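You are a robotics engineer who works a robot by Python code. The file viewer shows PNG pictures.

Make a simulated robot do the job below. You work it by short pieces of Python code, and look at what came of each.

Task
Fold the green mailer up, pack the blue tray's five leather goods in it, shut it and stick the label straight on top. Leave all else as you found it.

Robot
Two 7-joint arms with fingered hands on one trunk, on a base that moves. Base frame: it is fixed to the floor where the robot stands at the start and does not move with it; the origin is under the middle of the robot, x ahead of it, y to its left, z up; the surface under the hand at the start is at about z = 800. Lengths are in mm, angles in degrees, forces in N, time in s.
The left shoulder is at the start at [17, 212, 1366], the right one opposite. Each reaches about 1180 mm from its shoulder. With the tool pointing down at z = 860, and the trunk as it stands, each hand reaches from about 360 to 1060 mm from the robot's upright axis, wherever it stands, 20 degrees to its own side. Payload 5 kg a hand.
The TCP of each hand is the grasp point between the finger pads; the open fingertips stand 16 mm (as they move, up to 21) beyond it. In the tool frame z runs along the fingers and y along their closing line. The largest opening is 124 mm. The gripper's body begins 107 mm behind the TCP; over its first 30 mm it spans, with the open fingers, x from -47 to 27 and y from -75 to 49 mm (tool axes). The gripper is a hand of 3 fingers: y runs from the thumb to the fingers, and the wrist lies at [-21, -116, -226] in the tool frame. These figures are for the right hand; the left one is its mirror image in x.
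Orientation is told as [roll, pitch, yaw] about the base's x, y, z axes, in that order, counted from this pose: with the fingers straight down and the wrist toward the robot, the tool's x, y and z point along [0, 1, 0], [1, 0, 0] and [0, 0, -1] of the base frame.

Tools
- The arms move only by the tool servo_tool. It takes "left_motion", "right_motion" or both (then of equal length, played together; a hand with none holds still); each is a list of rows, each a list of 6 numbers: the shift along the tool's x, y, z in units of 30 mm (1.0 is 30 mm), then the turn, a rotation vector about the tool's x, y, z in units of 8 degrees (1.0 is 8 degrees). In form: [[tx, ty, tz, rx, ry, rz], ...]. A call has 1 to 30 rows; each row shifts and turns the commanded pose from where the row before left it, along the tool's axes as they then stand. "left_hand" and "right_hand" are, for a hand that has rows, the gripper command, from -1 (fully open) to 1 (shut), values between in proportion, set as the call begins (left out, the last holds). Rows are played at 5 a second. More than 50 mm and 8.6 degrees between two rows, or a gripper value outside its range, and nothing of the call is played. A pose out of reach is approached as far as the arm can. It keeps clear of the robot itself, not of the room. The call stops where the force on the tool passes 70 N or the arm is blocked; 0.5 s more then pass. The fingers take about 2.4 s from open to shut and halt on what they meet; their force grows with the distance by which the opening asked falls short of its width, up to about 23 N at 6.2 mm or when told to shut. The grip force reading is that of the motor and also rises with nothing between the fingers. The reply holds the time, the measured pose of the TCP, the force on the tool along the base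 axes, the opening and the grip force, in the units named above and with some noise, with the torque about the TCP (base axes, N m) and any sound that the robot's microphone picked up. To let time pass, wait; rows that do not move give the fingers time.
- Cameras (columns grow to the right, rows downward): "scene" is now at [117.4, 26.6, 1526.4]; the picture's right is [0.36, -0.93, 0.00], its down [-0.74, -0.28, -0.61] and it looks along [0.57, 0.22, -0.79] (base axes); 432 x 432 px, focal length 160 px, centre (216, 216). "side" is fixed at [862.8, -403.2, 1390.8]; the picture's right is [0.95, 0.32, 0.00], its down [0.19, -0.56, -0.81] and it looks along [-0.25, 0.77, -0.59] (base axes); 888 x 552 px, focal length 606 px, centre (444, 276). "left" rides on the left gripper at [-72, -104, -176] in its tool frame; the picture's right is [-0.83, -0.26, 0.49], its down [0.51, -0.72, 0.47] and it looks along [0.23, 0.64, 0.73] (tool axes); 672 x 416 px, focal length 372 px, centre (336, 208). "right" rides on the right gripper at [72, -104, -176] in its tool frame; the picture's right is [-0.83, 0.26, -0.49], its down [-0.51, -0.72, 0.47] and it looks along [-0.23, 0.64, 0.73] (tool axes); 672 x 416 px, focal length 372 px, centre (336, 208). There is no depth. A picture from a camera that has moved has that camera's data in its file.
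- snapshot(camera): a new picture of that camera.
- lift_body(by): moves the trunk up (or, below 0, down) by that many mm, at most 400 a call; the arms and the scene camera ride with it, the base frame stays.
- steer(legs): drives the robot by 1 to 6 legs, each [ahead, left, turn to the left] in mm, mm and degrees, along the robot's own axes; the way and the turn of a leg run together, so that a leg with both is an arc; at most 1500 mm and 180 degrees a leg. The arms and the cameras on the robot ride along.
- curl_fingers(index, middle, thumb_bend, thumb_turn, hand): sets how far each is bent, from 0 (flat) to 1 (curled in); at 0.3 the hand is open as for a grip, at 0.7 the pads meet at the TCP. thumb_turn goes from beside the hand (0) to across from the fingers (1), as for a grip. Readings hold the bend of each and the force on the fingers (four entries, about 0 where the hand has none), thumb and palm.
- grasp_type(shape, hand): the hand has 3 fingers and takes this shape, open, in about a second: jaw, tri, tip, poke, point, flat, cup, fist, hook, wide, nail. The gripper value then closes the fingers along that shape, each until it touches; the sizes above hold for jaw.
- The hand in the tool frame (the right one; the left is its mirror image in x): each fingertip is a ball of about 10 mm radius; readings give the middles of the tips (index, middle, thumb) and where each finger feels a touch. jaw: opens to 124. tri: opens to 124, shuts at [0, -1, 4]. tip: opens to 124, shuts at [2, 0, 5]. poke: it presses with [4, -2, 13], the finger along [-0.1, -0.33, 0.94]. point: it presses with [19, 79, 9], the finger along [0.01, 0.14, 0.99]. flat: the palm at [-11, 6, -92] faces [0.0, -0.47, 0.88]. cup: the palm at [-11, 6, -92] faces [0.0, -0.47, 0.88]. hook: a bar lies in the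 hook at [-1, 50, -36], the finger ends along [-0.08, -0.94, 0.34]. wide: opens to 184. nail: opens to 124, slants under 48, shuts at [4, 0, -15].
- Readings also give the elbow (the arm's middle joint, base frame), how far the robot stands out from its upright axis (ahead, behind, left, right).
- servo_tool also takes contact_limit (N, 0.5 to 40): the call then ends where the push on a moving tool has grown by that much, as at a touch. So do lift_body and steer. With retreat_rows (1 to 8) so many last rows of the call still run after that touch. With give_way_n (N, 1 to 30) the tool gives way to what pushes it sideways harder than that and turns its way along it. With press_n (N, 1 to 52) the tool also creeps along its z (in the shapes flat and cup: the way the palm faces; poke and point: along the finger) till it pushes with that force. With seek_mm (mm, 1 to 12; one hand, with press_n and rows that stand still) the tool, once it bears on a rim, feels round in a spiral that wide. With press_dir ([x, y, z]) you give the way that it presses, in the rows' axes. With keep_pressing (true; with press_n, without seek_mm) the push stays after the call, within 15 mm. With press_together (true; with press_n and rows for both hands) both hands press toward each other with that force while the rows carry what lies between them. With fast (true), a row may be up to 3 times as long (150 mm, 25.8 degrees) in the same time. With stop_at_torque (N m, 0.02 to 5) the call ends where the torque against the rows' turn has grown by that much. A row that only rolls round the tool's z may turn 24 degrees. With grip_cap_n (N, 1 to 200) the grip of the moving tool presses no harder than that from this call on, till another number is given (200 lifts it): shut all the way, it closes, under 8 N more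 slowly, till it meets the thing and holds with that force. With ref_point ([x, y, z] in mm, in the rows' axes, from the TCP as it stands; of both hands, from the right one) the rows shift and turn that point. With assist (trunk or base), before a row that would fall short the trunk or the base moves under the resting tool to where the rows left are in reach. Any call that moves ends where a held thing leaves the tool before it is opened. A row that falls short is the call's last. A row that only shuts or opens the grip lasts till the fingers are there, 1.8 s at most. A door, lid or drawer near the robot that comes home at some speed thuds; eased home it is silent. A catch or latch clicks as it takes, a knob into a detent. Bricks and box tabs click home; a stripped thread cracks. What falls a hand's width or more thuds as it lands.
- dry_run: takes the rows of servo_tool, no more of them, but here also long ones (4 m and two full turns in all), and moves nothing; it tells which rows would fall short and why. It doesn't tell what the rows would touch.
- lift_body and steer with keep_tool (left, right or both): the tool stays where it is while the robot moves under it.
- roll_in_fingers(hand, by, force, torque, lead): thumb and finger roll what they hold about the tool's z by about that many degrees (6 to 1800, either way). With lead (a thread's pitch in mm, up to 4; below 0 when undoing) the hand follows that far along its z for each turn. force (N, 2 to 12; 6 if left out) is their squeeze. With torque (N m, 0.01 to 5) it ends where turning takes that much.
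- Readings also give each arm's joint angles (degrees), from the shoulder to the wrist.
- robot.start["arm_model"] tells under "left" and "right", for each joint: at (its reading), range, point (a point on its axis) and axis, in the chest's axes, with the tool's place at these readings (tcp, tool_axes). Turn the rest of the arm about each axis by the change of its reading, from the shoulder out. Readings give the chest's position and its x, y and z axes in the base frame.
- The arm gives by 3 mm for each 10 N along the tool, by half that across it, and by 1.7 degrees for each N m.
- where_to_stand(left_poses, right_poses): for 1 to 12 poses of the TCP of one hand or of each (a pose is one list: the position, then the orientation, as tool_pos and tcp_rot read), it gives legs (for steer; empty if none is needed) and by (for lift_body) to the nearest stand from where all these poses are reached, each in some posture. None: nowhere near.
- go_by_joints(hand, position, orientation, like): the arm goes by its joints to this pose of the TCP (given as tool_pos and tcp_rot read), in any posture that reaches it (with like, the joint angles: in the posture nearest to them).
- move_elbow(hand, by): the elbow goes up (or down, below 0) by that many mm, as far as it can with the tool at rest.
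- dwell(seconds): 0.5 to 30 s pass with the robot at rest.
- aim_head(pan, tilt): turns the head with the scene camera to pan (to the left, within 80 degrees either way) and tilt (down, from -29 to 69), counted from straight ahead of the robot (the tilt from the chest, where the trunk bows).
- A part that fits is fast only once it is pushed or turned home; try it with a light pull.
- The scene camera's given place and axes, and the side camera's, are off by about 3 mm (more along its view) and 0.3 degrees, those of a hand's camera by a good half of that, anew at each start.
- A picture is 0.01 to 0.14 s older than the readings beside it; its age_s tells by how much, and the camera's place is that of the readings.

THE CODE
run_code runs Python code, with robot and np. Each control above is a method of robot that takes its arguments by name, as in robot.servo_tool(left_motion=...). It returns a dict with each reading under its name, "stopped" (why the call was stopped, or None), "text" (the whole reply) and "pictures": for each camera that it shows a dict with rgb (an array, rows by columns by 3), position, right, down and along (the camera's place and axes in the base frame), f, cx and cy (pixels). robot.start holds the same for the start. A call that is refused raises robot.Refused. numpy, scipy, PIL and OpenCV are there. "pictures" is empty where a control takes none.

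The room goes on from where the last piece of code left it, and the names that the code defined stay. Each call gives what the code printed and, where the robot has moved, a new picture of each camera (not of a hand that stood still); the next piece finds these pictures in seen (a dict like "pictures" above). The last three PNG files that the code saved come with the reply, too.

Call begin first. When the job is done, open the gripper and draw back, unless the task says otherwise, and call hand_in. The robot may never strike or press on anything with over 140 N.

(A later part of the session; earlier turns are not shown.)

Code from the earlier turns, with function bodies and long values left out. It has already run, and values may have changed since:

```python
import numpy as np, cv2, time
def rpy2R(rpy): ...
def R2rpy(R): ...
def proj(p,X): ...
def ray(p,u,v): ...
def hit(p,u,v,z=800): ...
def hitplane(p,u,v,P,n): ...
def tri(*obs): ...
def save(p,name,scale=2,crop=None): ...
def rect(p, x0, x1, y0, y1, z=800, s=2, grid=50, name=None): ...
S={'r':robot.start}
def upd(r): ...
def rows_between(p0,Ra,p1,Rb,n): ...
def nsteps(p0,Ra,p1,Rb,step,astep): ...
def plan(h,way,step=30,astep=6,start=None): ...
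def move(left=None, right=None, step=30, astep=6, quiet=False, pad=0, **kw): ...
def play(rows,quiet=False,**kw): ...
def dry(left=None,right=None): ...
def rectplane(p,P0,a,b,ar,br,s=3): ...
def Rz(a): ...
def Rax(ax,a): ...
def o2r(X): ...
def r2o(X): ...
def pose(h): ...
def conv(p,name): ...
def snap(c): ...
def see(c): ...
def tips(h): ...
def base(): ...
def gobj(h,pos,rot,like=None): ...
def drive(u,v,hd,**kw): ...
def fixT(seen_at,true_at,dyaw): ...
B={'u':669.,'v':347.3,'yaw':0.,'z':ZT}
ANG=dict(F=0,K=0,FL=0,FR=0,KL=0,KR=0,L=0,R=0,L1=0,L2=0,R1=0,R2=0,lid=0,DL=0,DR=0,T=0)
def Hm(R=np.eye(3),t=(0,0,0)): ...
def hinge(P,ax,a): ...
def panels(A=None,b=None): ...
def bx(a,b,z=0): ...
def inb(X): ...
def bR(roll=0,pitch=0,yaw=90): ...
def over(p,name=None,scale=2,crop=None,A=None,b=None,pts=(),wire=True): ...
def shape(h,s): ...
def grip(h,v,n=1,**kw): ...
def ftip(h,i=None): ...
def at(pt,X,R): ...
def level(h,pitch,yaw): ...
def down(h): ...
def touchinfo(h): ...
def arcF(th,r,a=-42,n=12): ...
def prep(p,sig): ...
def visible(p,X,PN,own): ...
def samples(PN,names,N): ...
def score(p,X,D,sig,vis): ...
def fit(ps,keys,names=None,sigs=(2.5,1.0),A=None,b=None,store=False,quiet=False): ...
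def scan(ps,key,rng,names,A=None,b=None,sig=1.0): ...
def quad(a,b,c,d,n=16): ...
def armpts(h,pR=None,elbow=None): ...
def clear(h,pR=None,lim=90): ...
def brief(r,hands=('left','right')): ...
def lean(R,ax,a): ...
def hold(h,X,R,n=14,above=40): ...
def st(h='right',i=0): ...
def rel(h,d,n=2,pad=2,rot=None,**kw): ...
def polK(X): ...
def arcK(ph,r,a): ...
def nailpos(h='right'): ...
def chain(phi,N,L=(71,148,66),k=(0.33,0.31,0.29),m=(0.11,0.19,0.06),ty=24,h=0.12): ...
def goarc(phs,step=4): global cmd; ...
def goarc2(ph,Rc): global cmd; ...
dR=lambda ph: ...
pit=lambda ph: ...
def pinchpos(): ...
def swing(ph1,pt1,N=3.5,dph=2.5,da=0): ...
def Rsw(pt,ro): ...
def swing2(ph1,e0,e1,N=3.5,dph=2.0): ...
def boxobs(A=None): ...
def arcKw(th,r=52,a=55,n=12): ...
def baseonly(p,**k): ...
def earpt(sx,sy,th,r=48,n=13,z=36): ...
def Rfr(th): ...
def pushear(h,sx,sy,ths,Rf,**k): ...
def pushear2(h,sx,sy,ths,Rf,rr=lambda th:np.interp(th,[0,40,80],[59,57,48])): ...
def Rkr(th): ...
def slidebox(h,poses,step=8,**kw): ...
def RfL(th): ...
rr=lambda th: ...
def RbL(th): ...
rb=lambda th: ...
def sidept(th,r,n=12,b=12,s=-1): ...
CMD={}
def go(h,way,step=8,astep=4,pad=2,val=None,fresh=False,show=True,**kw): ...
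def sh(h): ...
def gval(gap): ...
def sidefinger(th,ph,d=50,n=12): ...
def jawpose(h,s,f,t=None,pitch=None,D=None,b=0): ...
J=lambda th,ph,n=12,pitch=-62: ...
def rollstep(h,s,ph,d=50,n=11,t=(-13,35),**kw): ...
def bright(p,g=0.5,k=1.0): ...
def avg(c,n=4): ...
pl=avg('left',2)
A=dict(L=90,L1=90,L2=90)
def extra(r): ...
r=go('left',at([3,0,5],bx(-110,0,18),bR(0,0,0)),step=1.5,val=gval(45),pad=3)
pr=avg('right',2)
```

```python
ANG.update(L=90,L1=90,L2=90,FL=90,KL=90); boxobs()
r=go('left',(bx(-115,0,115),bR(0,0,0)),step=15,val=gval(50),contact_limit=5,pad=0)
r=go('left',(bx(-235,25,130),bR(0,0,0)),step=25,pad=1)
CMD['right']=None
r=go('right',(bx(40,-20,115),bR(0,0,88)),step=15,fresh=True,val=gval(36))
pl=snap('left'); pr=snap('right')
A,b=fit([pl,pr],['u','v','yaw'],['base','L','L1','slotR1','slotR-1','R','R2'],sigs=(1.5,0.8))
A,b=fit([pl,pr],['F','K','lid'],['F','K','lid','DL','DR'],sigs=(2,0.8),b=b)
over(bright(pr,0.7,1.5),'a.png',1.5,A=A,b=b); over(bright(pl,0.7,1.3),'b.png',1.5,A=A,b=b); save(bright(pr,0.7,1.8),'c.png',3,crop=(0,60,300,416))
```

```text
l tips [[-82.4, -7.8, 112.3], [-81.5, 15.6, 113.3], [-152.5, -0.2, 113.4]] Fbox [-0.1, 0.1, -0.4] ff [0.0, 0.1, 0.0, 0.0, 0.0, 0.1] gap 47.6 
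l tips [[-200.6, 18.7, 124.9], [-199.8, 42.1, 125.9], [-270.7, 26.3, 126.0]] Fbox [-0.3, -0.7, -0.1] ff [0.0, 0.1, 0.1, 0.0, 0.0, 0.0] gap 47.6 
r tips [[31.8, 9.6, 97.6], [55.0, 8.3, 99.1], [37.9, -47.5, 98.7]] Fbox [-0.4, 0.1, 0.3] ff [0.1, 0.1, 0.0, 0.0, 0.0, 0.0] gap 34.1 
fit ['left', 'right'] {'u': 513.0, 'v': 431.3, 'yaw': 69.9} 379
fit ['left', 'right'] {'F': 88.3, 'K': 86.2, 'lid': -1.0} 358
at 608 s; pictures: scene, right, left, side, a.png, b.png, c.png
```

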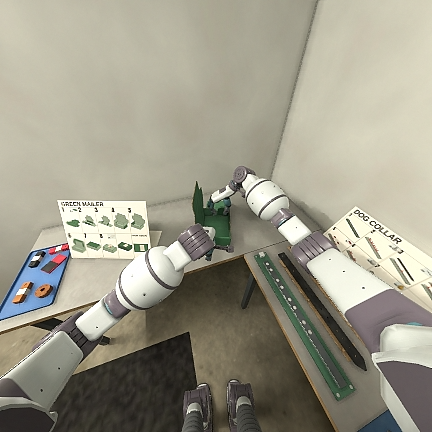

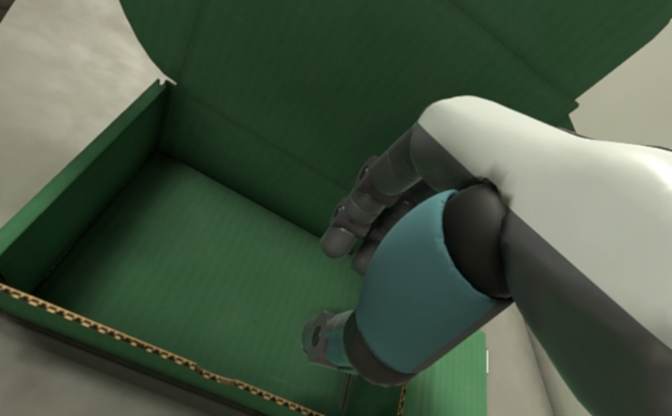

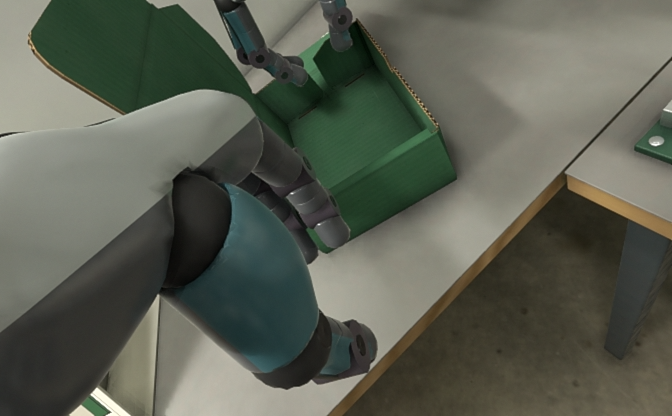

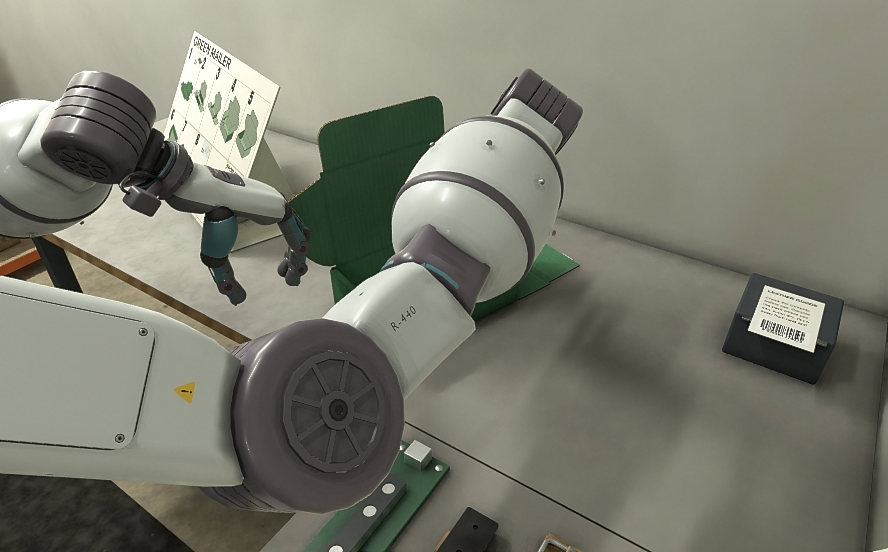

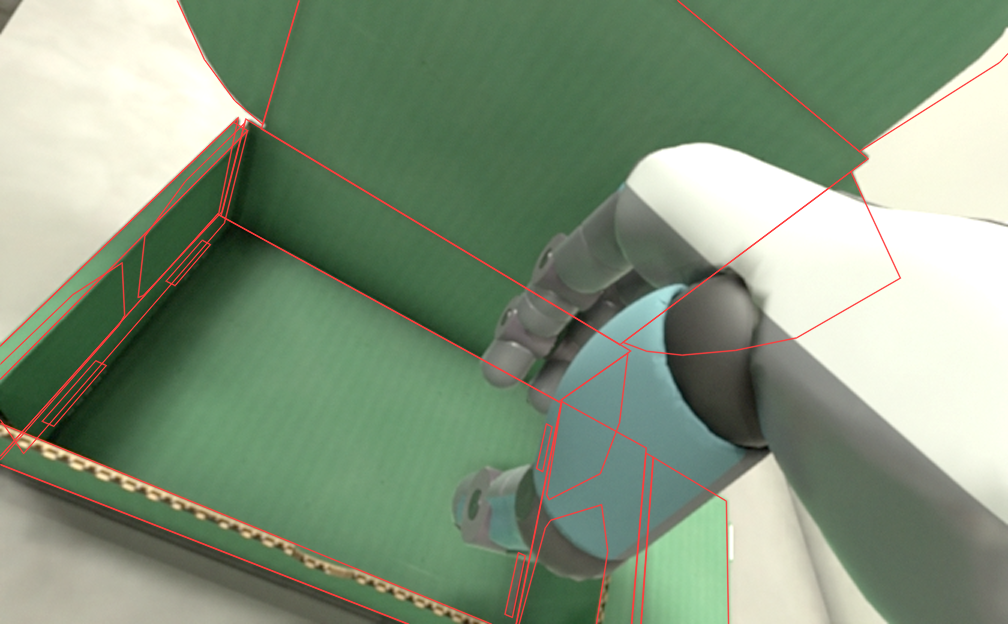

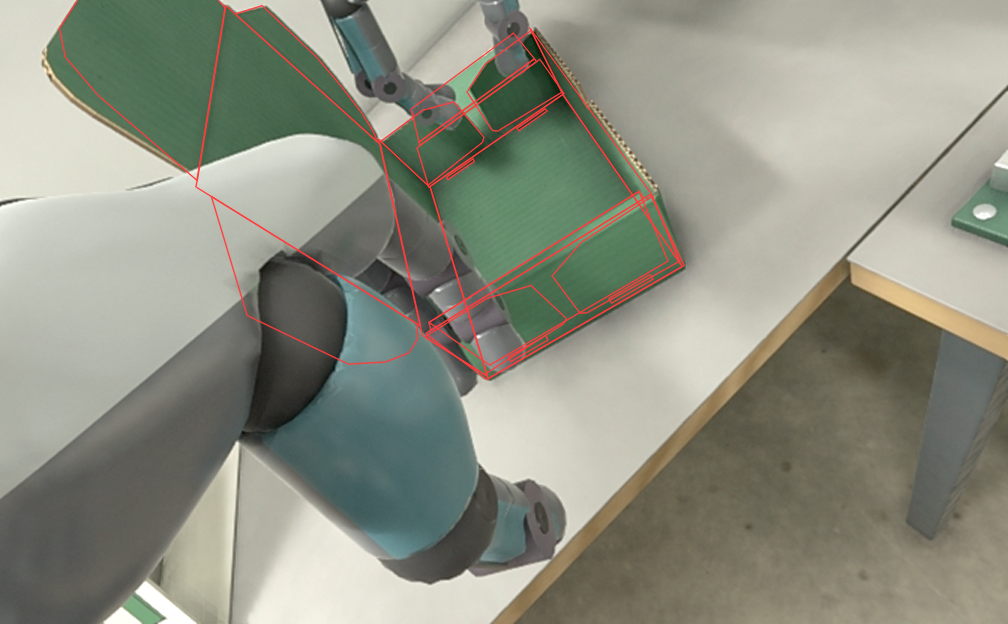

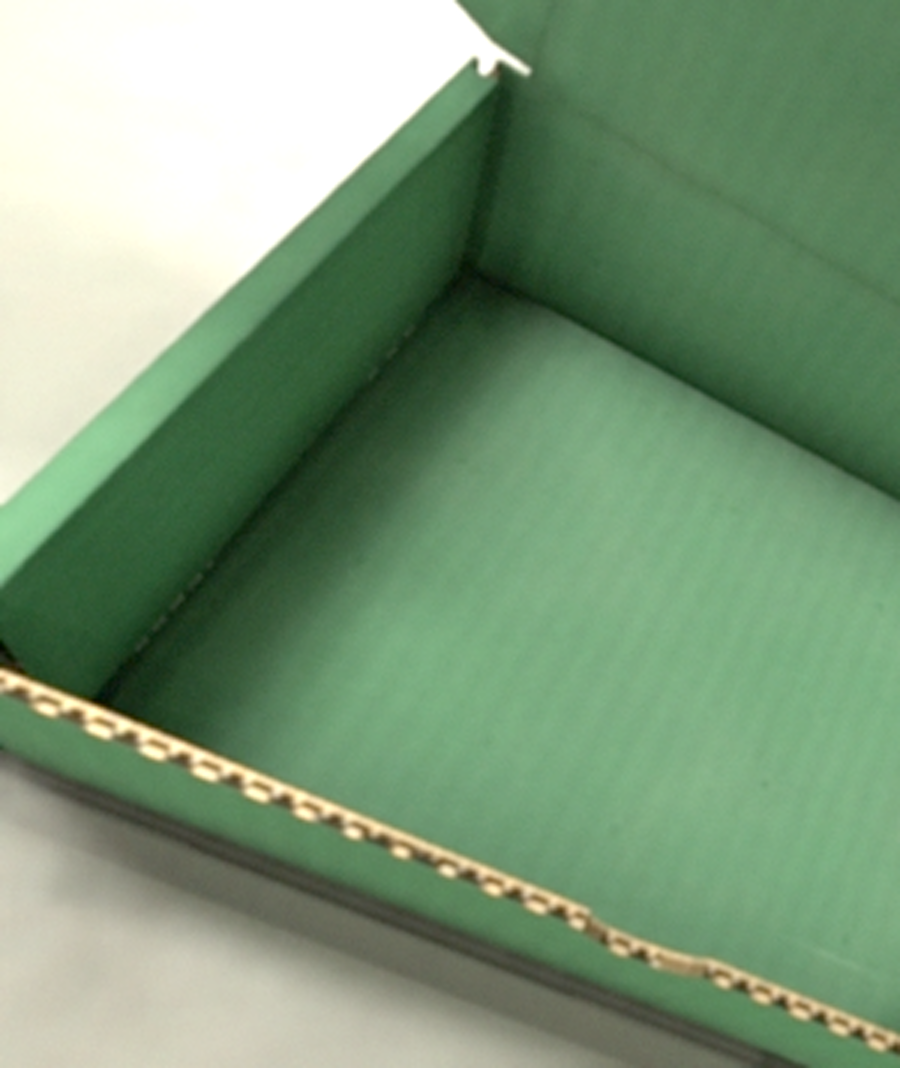

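```python
B.update(u=513.5,v=431.2,yaw=69.9); ANG.update(F=88,K=86.5,lid=-1,T=3); boxobs()
_go=go
def go(h,way,**kw):
    r=S['r']; F=np.linalg.norm(r.get(h+'_mean force',r[h+'_ft_force']))
    if F<1.6 and sum(r[h+'_finger forces'])<1.5: kw.setdefault('fresh',True)
    return _go(h,way,**kw)
r=go('left',((330,130,960),(0,0,50)),step=30,pad=0,show=False)
r=go('right',(bx(35,-77,110),bR(0,0,90)),step=25,pad=1)
r=go('right',(bx(35,-77,42),bR(0,0,90)),step=12,pad=1,contact_limit=4)
if not r['stopped']:
    r=grip('right',1,8); sh('right')
    r=slidebox('right',[(500,472,60),(500,475,15),(500,475,-35)],step=10)
ps=snap('side'); over(ps,'a.png',1.5)
```

```text
r tips [[29.4, -46.9, 105.2], [52.6, -47.4, 106.5], [37.4, -103.8, 106.3]] Fbox [0.4, -0.3, 0.6] ff [0.0, 0.0, 0.1, 0.0, 0.0, 0.0] gap 34.1 
r tips [[24.3, -48.5, 36.9], [47.5, -49.0, 38.2], [32.3, -105.4, 38.0]] Fbox [0.0, -1.1, 0.8] ff [0.0, 0.0, 0.0, 0.0, 0.0, 0.0] gap 34.1 
t=618.2 stopped=None
  right: pos=[597.4, 434.8, 845.7] rot=[0.2, -0.1, 159.8] F=[-0.2, 0.1, 0.3] gap=0.0 ff=[15.8, 5.9, 0.1, 0.1, 22.0, 0.0] J=[56, 21, -35, 62, 72, -80, -68] elb=[718, -26, 1063]
   near right ['knuck-box:46']
r tips [[23.2, -67.1, 37.6], [47.5, -66.4, 39.2], [32.5, -85.5, 38.5]] Fbox [0.0, 0.2, 0.3] ff [15.8, 5.9, 0.1, 0.1, 22.0, 0.0] gap 0.0 
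t=629.2 stopped=None
  right: pos=[485.9, 392.3, 845.3] rot=[0.3, -0.1, 55.5] F=[-0.5, -0.3, 0.0] gap=0.0 ff=[15.3, 8.7, 0.0, 0.0, 24.0, 0.0] J=[38, 12, -39, 95, -5, -89, 57] elb=[620, -103, 955]
   near right ['elbow-bench2:10', 'cam-box:-8']
at 629 s; pictures: scene, right, left, side, a.png
```

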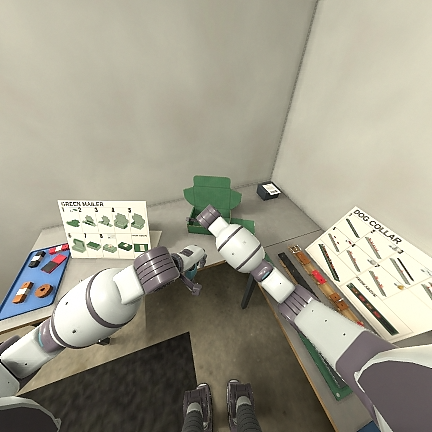

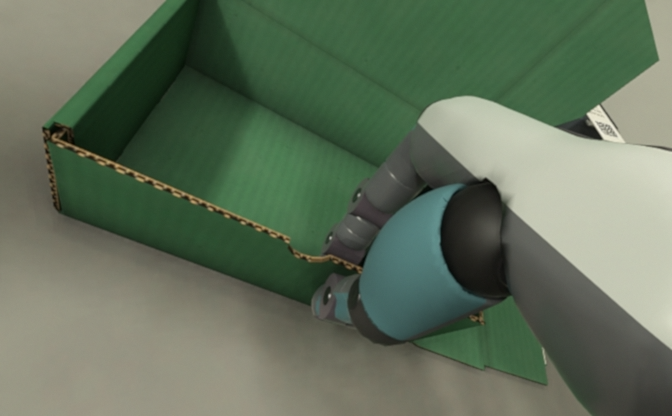

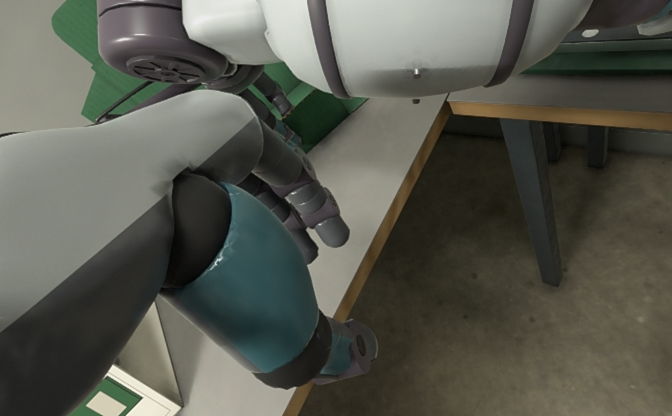

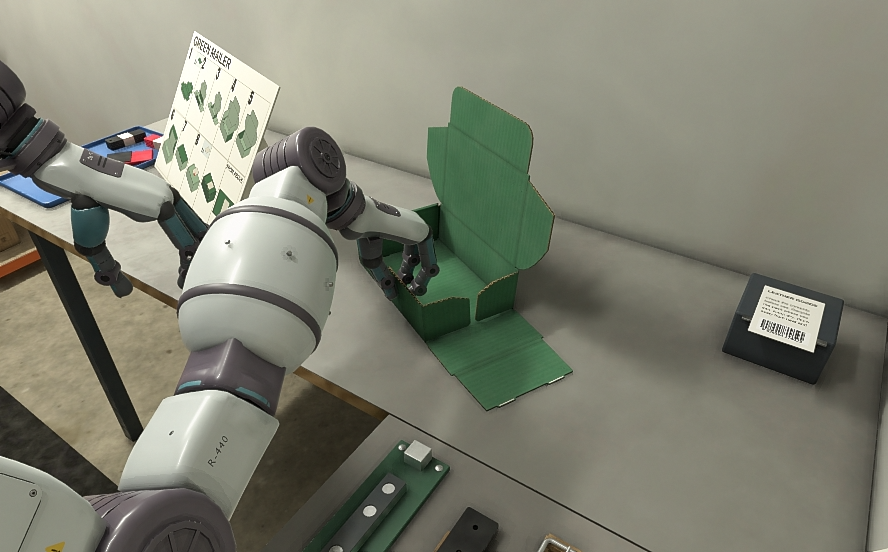

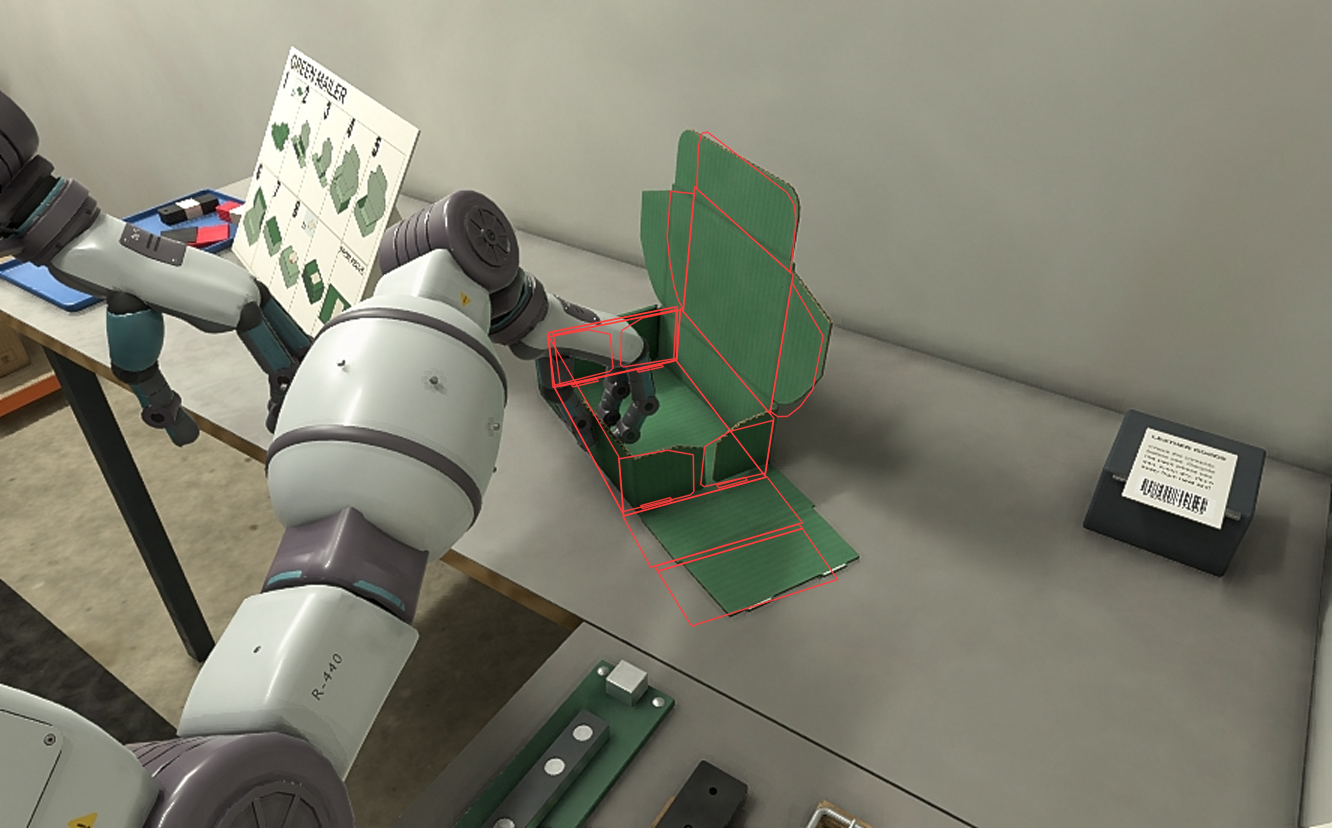

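```python
r=upd(robot.move_elbow(hand='right',by=70)); brief(r,('right',))
ps=snap('side')
A,b=fit([ps],['u','v','yaw'],['base','R','R2','lid','T','DL','DR','KR','FR'],sigs=(4,2,0.8),b=dict(u=495,v=478,yaw=-27),store=True); boxobs()
r=grip('right',gval(36),5,quiet=True)
p,R=pose('right')
r=go('right',(p+[0,0,75],R),step=20,pad=0,contact_limit=5)
r=go('right',((590,230,990),(0,0,95)),step=30,pad=1); brief(r)
ps=snap('side'); pr=snap('right'); pl=snap('left')
A,b=fit([ps],['u','v','yaw'],['base','R','R2','lid','T','DL','DR','KR','FR'],sigs=(2,0.8))
over(ps,'a.png',2,crop=(300,60,650,430),A=A,b=b)
```

```text
t=630.3 stopped=None
  right: pos=[486.3, 391.9, 845.2] rot=[0.2, -0.2, 55.4] F=[-0.1, 0.4, 0.3] gap=0.0 ff=[16.2, 8.0, 0.1, 0.1, 23.7, 0.0] J=[50, 22, -56, 95, 8, -89, 72] elb=[703, -69, 1021]
   near right ['elbow-bench2:76', 'knuck-box:46']
fit ['side'] {'u': 497.4, 'v': 474.1, 'yaw': -28.2} 475
r tips [[23.2, -49.9, 112.8], [47.5, -52.9, 112.1], [24.7, -107.0, 114.1]] Fbox [0.2, -0.2, 0.1] ff [0.0, 0.1, 0.0, 0.1, 0.1, 0.0] gap 36.4 
r tips [[171.2, -152.5, 183.0], [191.9, -139.4, 182.3], [208.6, -195.7, 183.9]] Fbox [-0.3, 0.5, 0.2] ff [0.0, 0.0, 0.0, 0.0, 0.0, 0.1] gap 36.5 
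t=638.8 stopped=None
  left: pos=[328.7, 129.7, 961.7] rot=[0.3, 0.3, 50.3] F=[-0.0, -0.6, -1.1] gap=47.5 ff=[0.0, 0.1, 0.1, 0.1, 0.0, 0.0] J=[33, 41, -49, 143, 22, -90, 42] elb=[-166, 11, 1021]
  right: pos=[586.7, 231.9, 990.2] rot=[-0.2, -0.4, 94.8] F=[-0.1, 0.6, 0.2] gap=36.5 ff=[0.0, 0.0, 0.0, 0.0, 0.0, 0.1] J=[47, 54, -48, 126, 40, -73, 40] elb=[896, -219, 1135]
fit ['side'] {'u': 495.4, 'v': 476.7, 'yaw': -28.3} 424
at 639 s; pictures: scene, right, side, a.png
```

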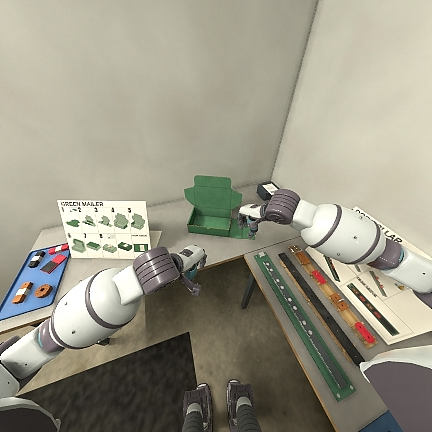

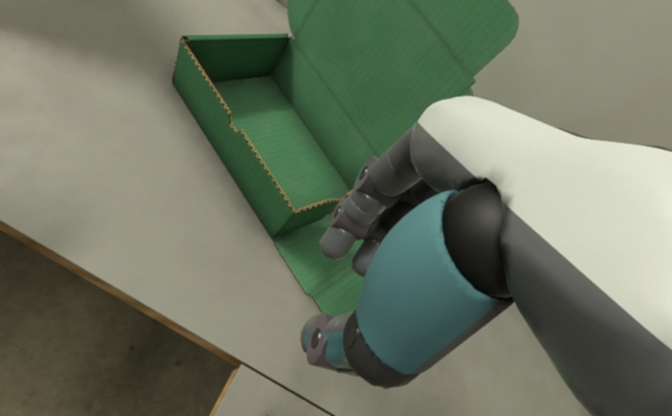

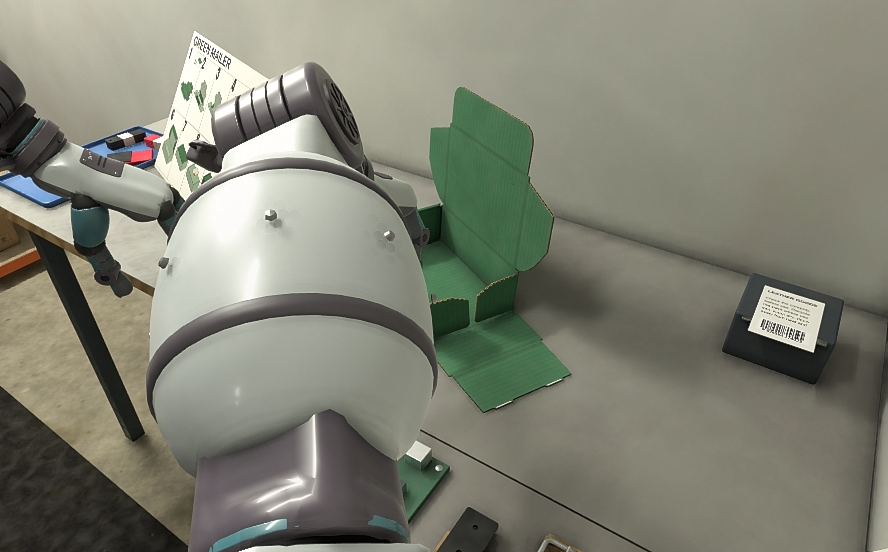

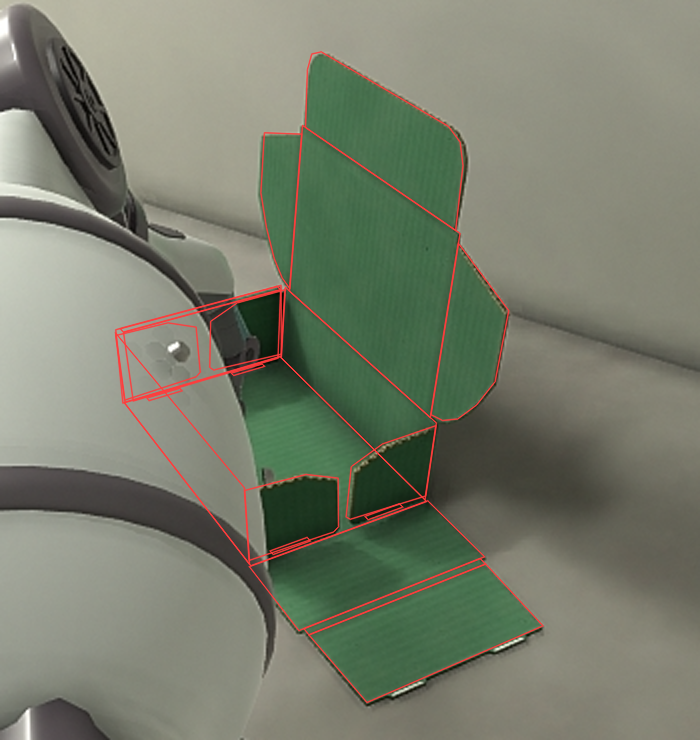

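```python
B.update(b); boxobs()
r=drive(230,-290,80); CMD.clear()
r=go('left',(bx(-35,-85,125),bR(0,0,90)),step=30,val=gval(36),pad=1); brief(r)
ps=snap('side'); pr=snap('right'); pl=snap('left')
nm=['base','R','R2','F','FR','KR','L1','slotR1','slotR-1']
A,b1=fit([pl],['u','v','yaw'],nm,sigs=(4,2,0.8)); A,b2=fit([pr],['u','v','yaw'],nm,sigs=(4,2,0.8)); print(B)
over(pl,'a.png',1.5,b=b1); over(pr,'b.png',1.5,b=b2)
```

```text
t=640.8 stopped=None
  left: pos=[248.7, 131.2, 961.5] rot=[0.2, 0.3, 54.6] F=[0.6, -0.4, 1.2] gap=47.5 ff=[0.1, 0.0, 0.0, 0.0, 0.0, 0.1] J=[33, 41, -49, 143, 22, -90, 42] elb=[-238, -23, 1018]
  right: pos=[498.1, 252.6, 989.6] rot=[-0.2, -0.4, 99.0] F=[0.3, -0.3, 0.2] gap=36.5 ff=[0.0, 0.0, 0.0, 0.0, 0.0, 0.0] J=[47, 54, -48, 126, 40, -73, 40] elb=[842, -173, 1133]
base (array([ 228.6551829 , -289.09435394]), np.float64(79.9))
l tips [[-26.5, -60.0, 121.3], [-49.8, -59.8, 120.8], [-33.9, -116.0, 123.6]] Fbox [0.0, 0.0, -0.2] ff [0.0, 0.1, 0.0, 0.0, 0.0, 0.1] gap 36.7 
t=643.9 stopped=None
  left: pos=[424.4, 416.4, 928.9] rot=[0.0, 0.1, 61.6] F=[0.0, 0.0, -0.2] gap=36.7 ff=[0.0, 0.1, 0.0, 0.0, 0.0, 0.1] J=[53, 15, -50, 94, 22, -78, 33] elb=[-13, 111, 1033]
  right: pos=[497.9, 251.9, 991.2] rot=[-0.1, -0.5, 99.0] F=[-0.3, 0.6, 0.3] gap=36.5 ff=[0.0, 0.0, 0.0, 0.0, 0.0, 0.0] J=[47, 54, -48, 126, 40, -73, 40] elb=[842, -173, 1133]
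fit ['left'] {'u': 497.9, 'v': 474.3, 'yaw': -27.9} 270
fit ['right'] {'u': 495.7, 'v': 476.4, 'yaw': -27.9} 259
{'u': 495.41200955993787, 'v': 476.7437300553533, 'yaw': -28.327427289806064, 'z': 803}
at 644 s; pictures: scene, right, left, side, a.png, b.png
```

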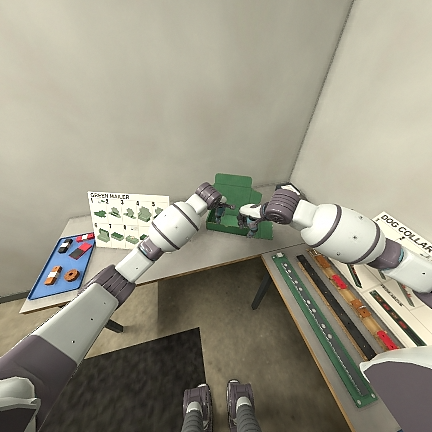

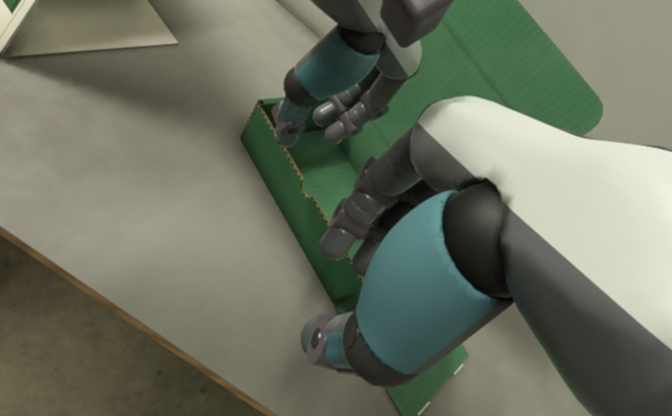

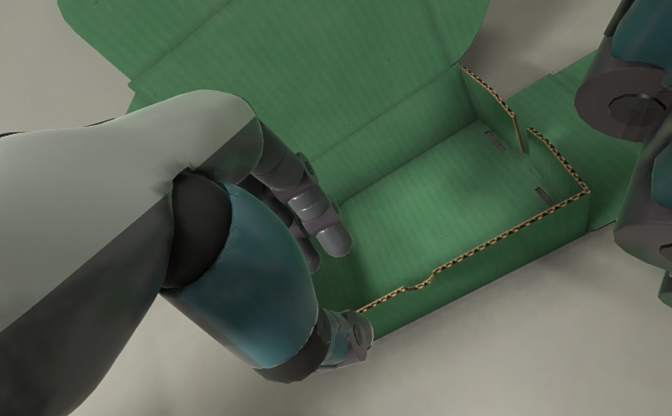

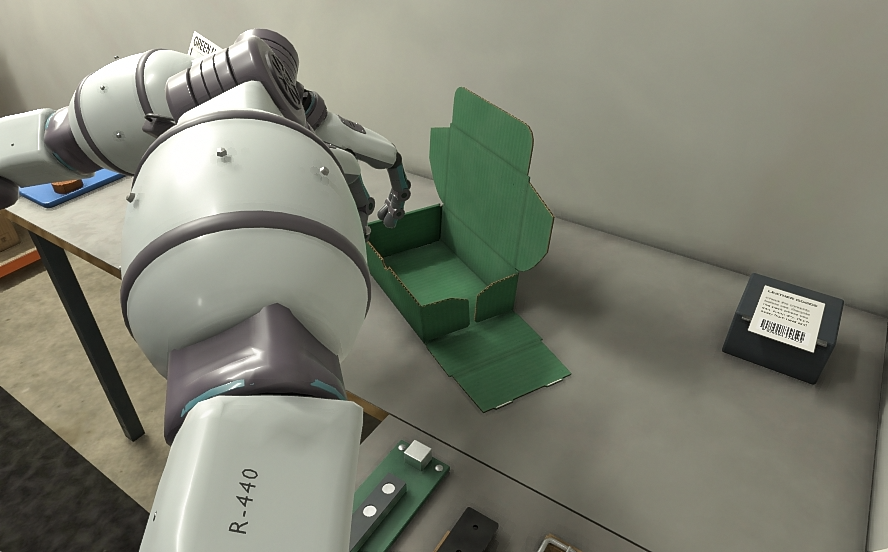

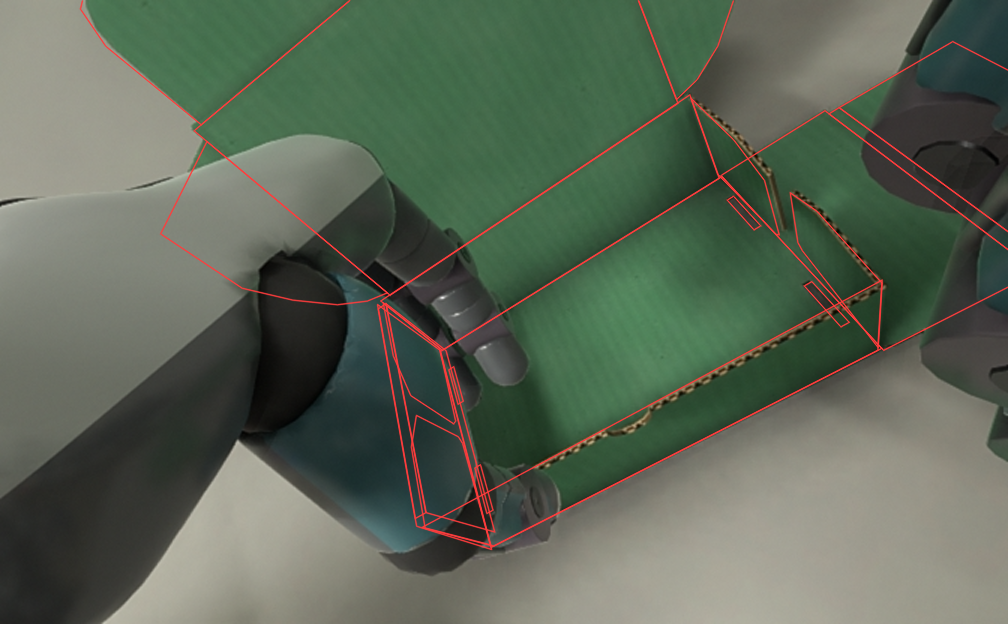

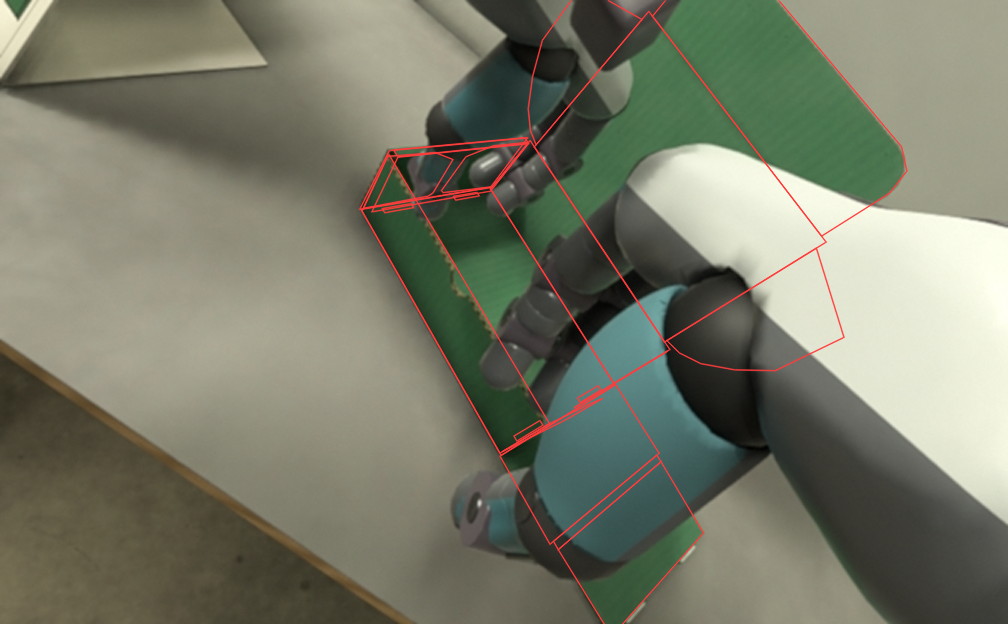

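```python
B.update(u=496.5,v=475.5,yaw=-28.0); boxobs()
r=go('right',((560,120,1000),(0,0,95)),step=30,pad=0,show=False)
r=go('left',(bx(-60,-150,150),bR(0,0,90)),step=30,pad=0,show=False)
r=drive(305,-280,80); CMD.clear()
r=go('left',(bx(45,-80,115),bR(0,0,90)),step=30,pad=1); brief(r)
pl=snap('left')
A,b1=fit([pl],['u','v','yaw'],nm,sigs=(4,2,0.8)); print(B)
over(pl,'a.png',1.5,b=b1)
```

```text
t=648.4 stopped=None
  left: pos=[452.8, 379.9, 953.3] rot=[0.1, -0.1, 62.1] F=[0.3, 0.1, -0.3] gap=36.7 ff=[0.0, 0.1, 0.1, 0.0, 0.0, 0.0] J=[50, 21, -49, 106, 23, -84, 36] elb=[4, 105, 1029]
  right: pos=[636.7, 131.5, 998.7] rot=[0.0, 0.0, 94.8] F=[0.2, 0.5, -0.4] gap=36.5 ff=[0.1, 0.0, 0.1, 0.0, 0.1, 0.0] J=[34, 75, -42, 141, 40, -64, 51] elb=[982, -297, 1240]
   near right ['elbow-wall2:38']
base (array([ 304.04066967, -280.1055618 ]), np.float64(80.2))
l tips [[50.2, -54.4, 111.2], [26.9, -54.3, 110.8], [42.9, -110.4, 113.3]] Fbox [0.6, -0.3, 0.0] ff [0.0, 0.1, 0.0, 0.0, 0.0, 0.1] gap 36.7 
t=649.6 stopped=None
  left: pos=[496.2, 383.7, 918.8] rot=[0.1, -0.1, 62.1] F=[0.4, -0.5, 0.0] gap=36.7 ff=[0.0, 0.1, 0.0, 0.0, 0.0, 0.1] J=[50, 17, -51, 100, 20, -81, 36] elb=[47, 102, 1016]
  right: pos=[635.7, 130.6, 1000.2] rot=[0.0, 0.0, 94.8] F=[0.8, -0.7, 0.5] gap=36.5 ff=[0.0, 0.0, 0.1, 0.0, 0.0, 0.0] J=[34, 75, -42, 141, 40, -64, 51] elb=[982, -297, 1240]
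   near right ['elbow-wall2:38']
fit ['left'] {'u': 496.3, 'v': 472.8, 'yaw': -28.0} 397
{'u': 496.5, 'v': 475.5, 'yaw': -28.0, 'z': 803}
at 650 s; pictures: scene, right, left, side, a.png
```

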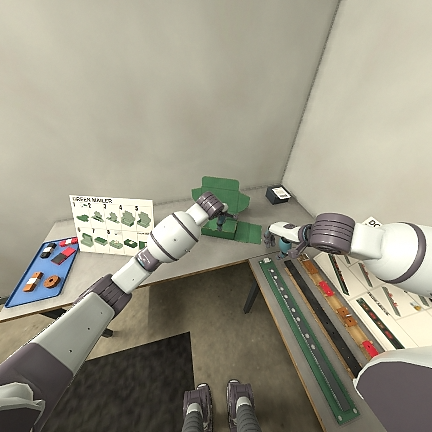

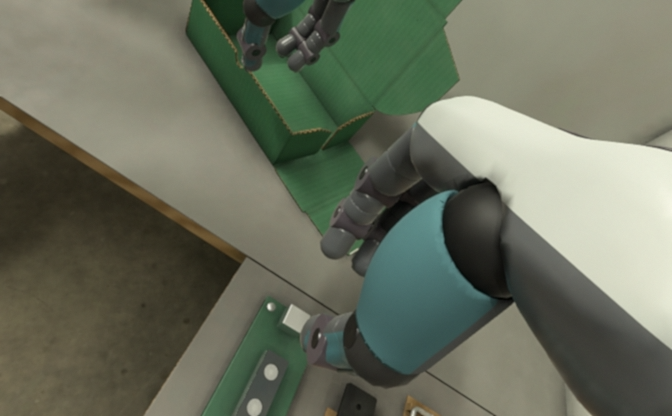

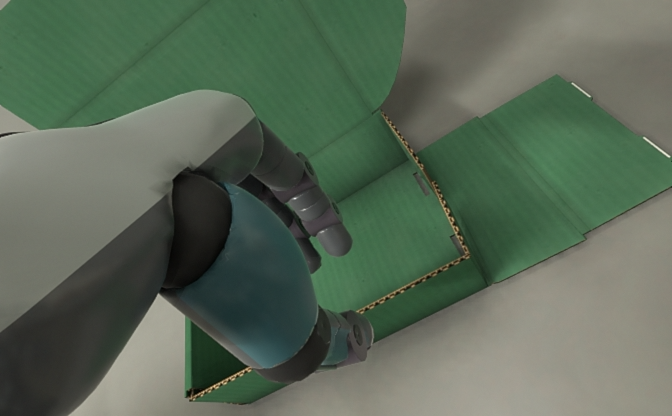

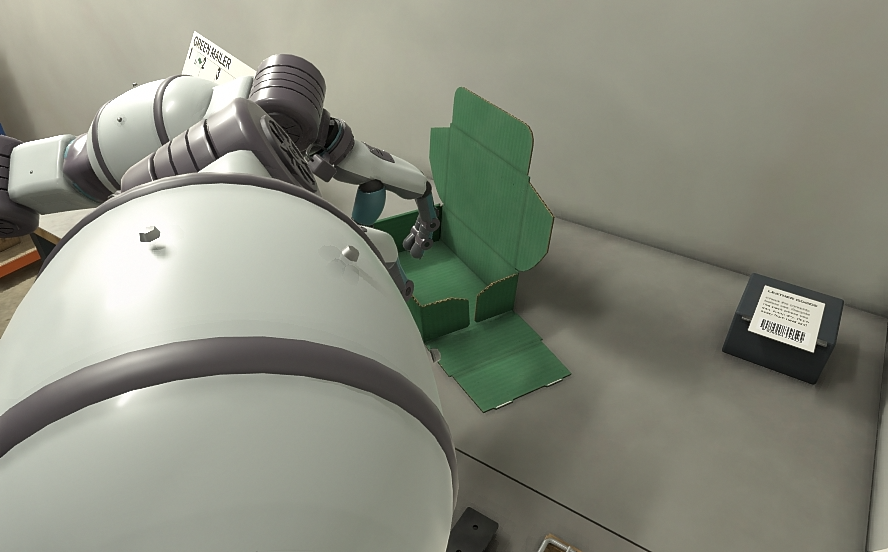

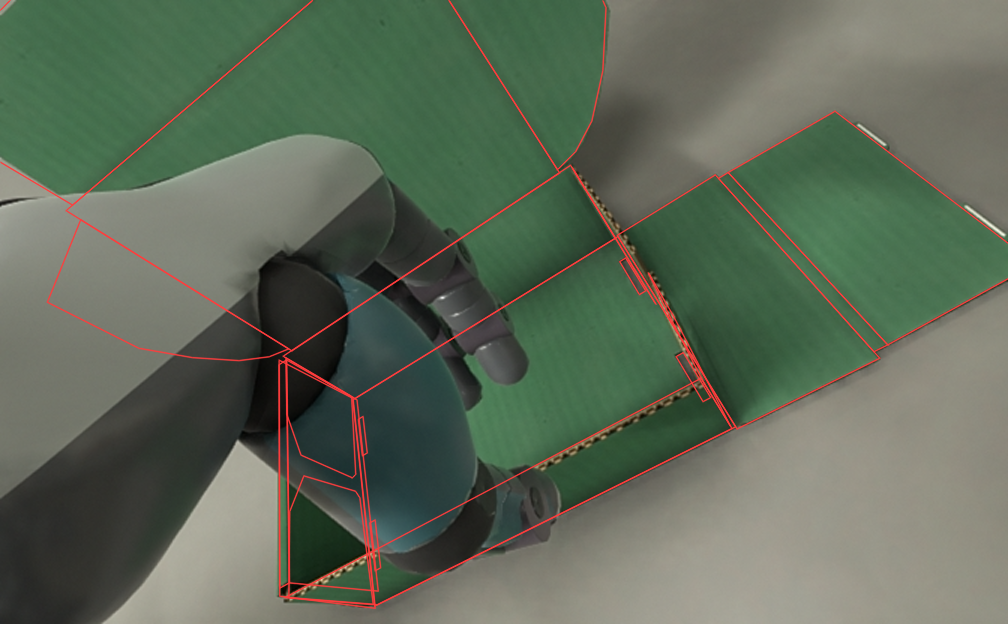

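```python
r=upd(robot.move_elbow(hand='right',by=-140)); brief(r,('right',))
r=go('right',((600,105,975),(0,0,88)),step=25,pad=0,show=False); brief(r,('right',))
B.update(u=496.3,v=473.5,yaw=-28.0); boxobs()
r=go('left',(bx(45,-77,42),bR(0,0,90)),step=12,pad=1,contact_limit=4)
if not r['stopped']:
    r=grip('left',1,8,quiet=True); sh('left')
    for t in [(545,492,-32),(598,497,-45),(602,497,-68)]:
        r=slidebox('left',[t],step=10)
        if r['stopped'] or any('card' in c for c in clear('left',lim=35)): break
pl=snap('left'); ps=snap('side')
A,b1=fit([pl],['u','v','yaw'],nm,sigs=(4,2,0.8),b=dict(yaw=B['yaw']+4)); over(pl,'a.png',1.5,b=b1)
```

```text
t=651.3 stopped=None
  right: pos=[635.7, 130.6, 1000.1] rot=[0.0, 0.0, 94.8] F=[-0.3, -0.3, -0.4] gap=36.5 ff=[0.0, 0.1, 0.2, 0.1, 0.0, 0.0] J=[12, 58, -13, 141, 40, -77, 35] elb=[921, -327, 1108]
   near right ['elbow-dog:62']
t=652.2 stopped=None
  right: pos=[612.7, 115.1, 981.6] rot=[0.3, -0.1, 90.6] F=[0.0, -0.4, 0.2] gap=36.5 ff=[0.0, 0.0, 0.0, 0.0, 0.0, 0.1] J=[11, 55, -16, 144, 32, -81, 40] elb=[904, -332, 1079]
  !! right hand out of reach, approached as far as the arm can: row 3 (row 3: joint 4 at its end (1 is at the shoulder); short by 18.0 mm and 2.0 degrees)
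   near right ['elbow-dog:63']
l tips [[54.5, -50.4, 36.3], [31.2, -50.3, 35.9], [47.2, -106.5, 38.4]] Fbox [-0.3, 0.4, -0.5] ff [0.1, 0.0, 0.1, 0.0, 0.0, 0.0] gap 36.7 
l tips [[54.6, -71.7, 36.3], [32.1, -71.6, 35.4], [48.5, -88.9, 38.2]] Fbox [-0.1, 0.1, 0.2] ff [10.9, 8.8, 0.0, 0.1, 19.6, 0.0] gap 0.3 
t=661.3 stopped=None
  left: pos=[544.8, 402.3, 845.3] rot=[0.0, 0.1, 58.0] F=[-0.4, 0.7, -0.5] gap=0.0 ff=[13.6, 7.2, 0.1, 0.0, 20.9, 0.0] J=[50, 12, -54, 88, 19, -70, 33] elb=[86, 97, 1009]
   near left ['knuck-box:57']
t=663.0 stopped=None
  left: pos=[576.7, 409.5, 843.9] rot=[0.0, 0.0, 45.0] F=[-0.4, -1.1, 0.8] gap=0.0 ff=[13.9, 7.3, 0.0, 0.1, 22.1, 0.0] J=[53, 10, -56, 82, 28, -64, 19] elb=[101, 117, 1026]
   near left ['knuck-box:54']
t=666.0 stopped=None
  left: pos=[548.2, 425.4, 844.9] rot=[0.1, 0.0, 21.9] F=[-0.7, 1.1, 0.2] gap=0.0 ff=[14.0, 7.4, 0.1, 0.0, 21.8, 0.0] J=[58, 14, -58, 77, 53, -59, -12] elb=[73, 143, 1056]
   near left ['knuck-box:42']
fit ['left'] {'u': 590.0, 'v': 501.5, 'yaw': -59.4} 300
at 666 s; pictures: scene, right, left, side, a.png
```

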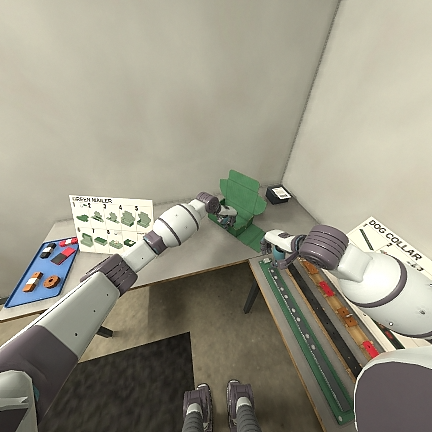

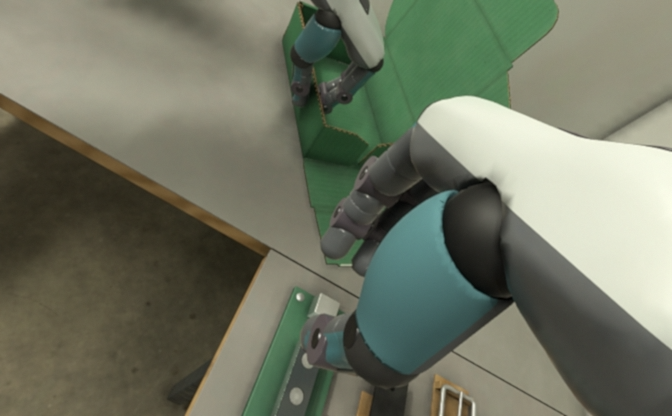

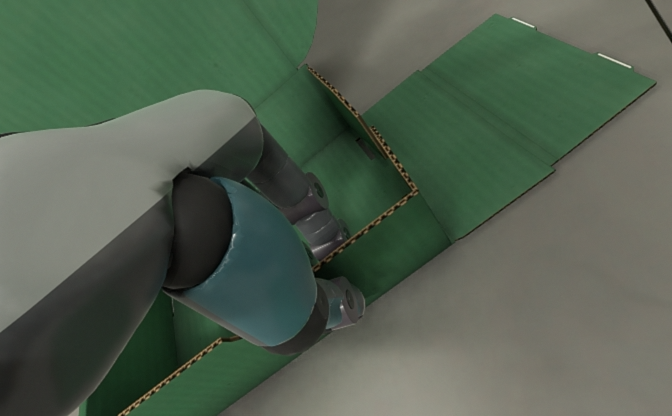

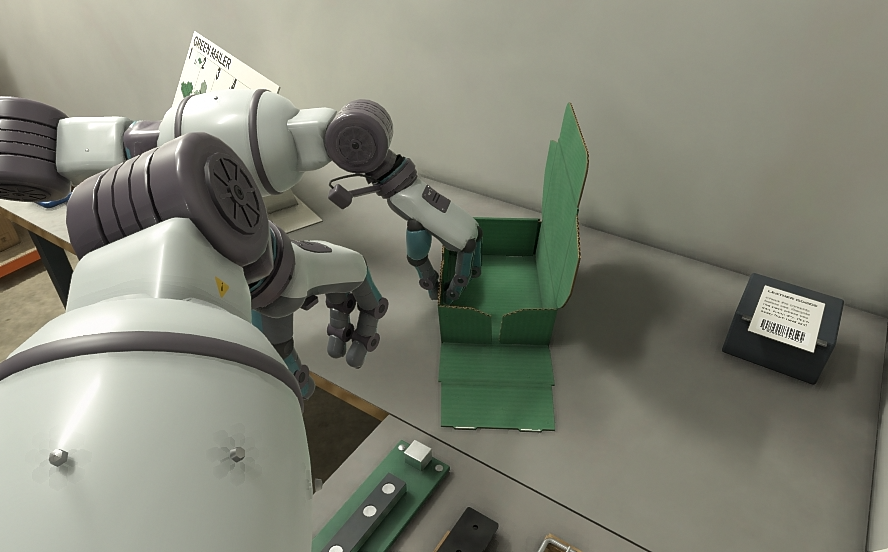

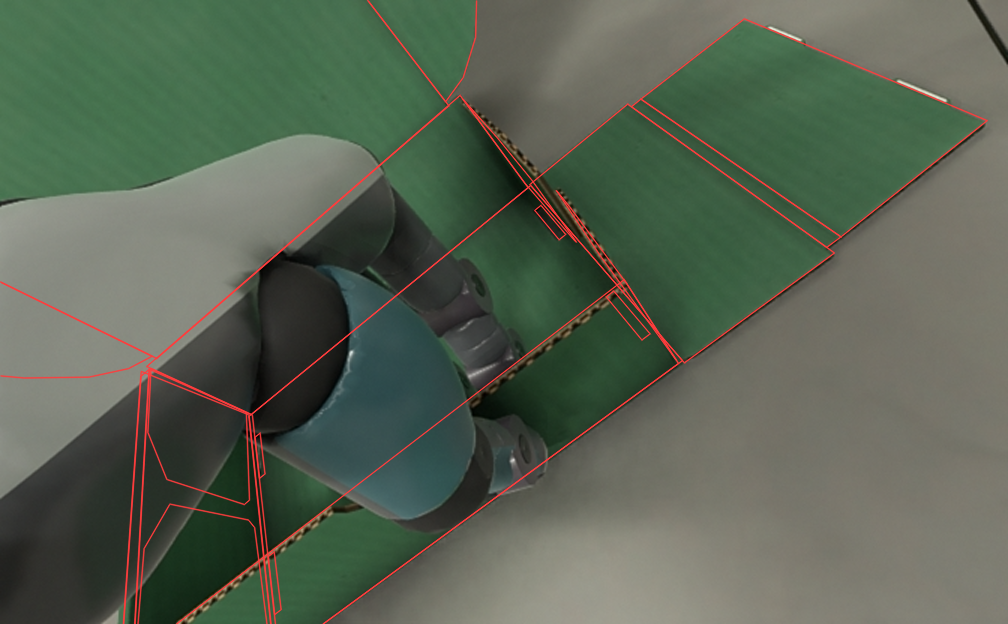

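```python
B.update(b1); boxobs()
for t in [(596,502,-80),(596,495,-97),(592,455,-103),(588,425,-104)]:
    r=slidebox('left',[t],step=10)
    if r['stopped'] or any('card' in c for c in clear('left',lim=35)): break
pl=snap('left'); ps=snap('side'); pr=snap('right')
A,b1=fit([pl],['u','v','yaw'],nm,sigs=(4,2,0.8)); over(pl,'a.png',1.5,b=b1)
```

```text
t=668.1 stopped=None
  left: pos=[530.3, 444.1, 843.9] rot=[-0.0, -0.2, 1.6] F=[-0.5, 0.1, -0.6] gap=0.0 ff=[12.4, 9.1, 0.0, 0.0, 21.6, 0.1] J=[62, 13, -57, 66, 71, -63, -43] elb=[88, 164, 1080]
   near left ['fore-card:72', 'knuck-box:42']
t=669.9 stopped=None
  left: pos=[516.3, 459.2, 845.0] rot=[-0.2, -0.2, -15.5] F=[0.9, 0.2, -0.1] gap=0.0 ff=[13.7, 7.4, 0.1, 0.0, 21.0, 0.0] J=[66, 10, -56, 55, 81, -72, -67] elb=[118, 179, 1105]
   near left ['fore-card:55', 'knuck-box:42']
t=671.5 stopped=None
  left: pos=[509.3, 428.3, 844.5] rot=[-0.3, -0.2, -21.7] F=[0.8, 1.3, 1.1] gap=0.0 ff=[13.8, 7.7, 0.0, 0.0, 21.6, 0.0] J=[64, 12, -58, 60, 82, -74, -69] elb=[101, 176, 1095]
   near left ['fore-card:58', 'knuck-box:44']
t=673.1 stopped=None
  left: pos=[503.8, 399.2, 844.0] rot=[-0.3, 0.3, -22.5] F=[0.0, 1.4, 1.9] gap=0.0 ff=[14.4, 8.3, 0.0, 0.0, 22.7, 0.1] J=[62, 14, -58, 66, 81, -74, -66] elb=[78, 165, 1087]
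   near left ['fore-card:68', 'knuck-box:46']
fit ['left'] {'u': 588.7, 'v': 431.9, 'yaw': -100.9} 297
at 673 s; pictures: scene, left, side, a.png
```

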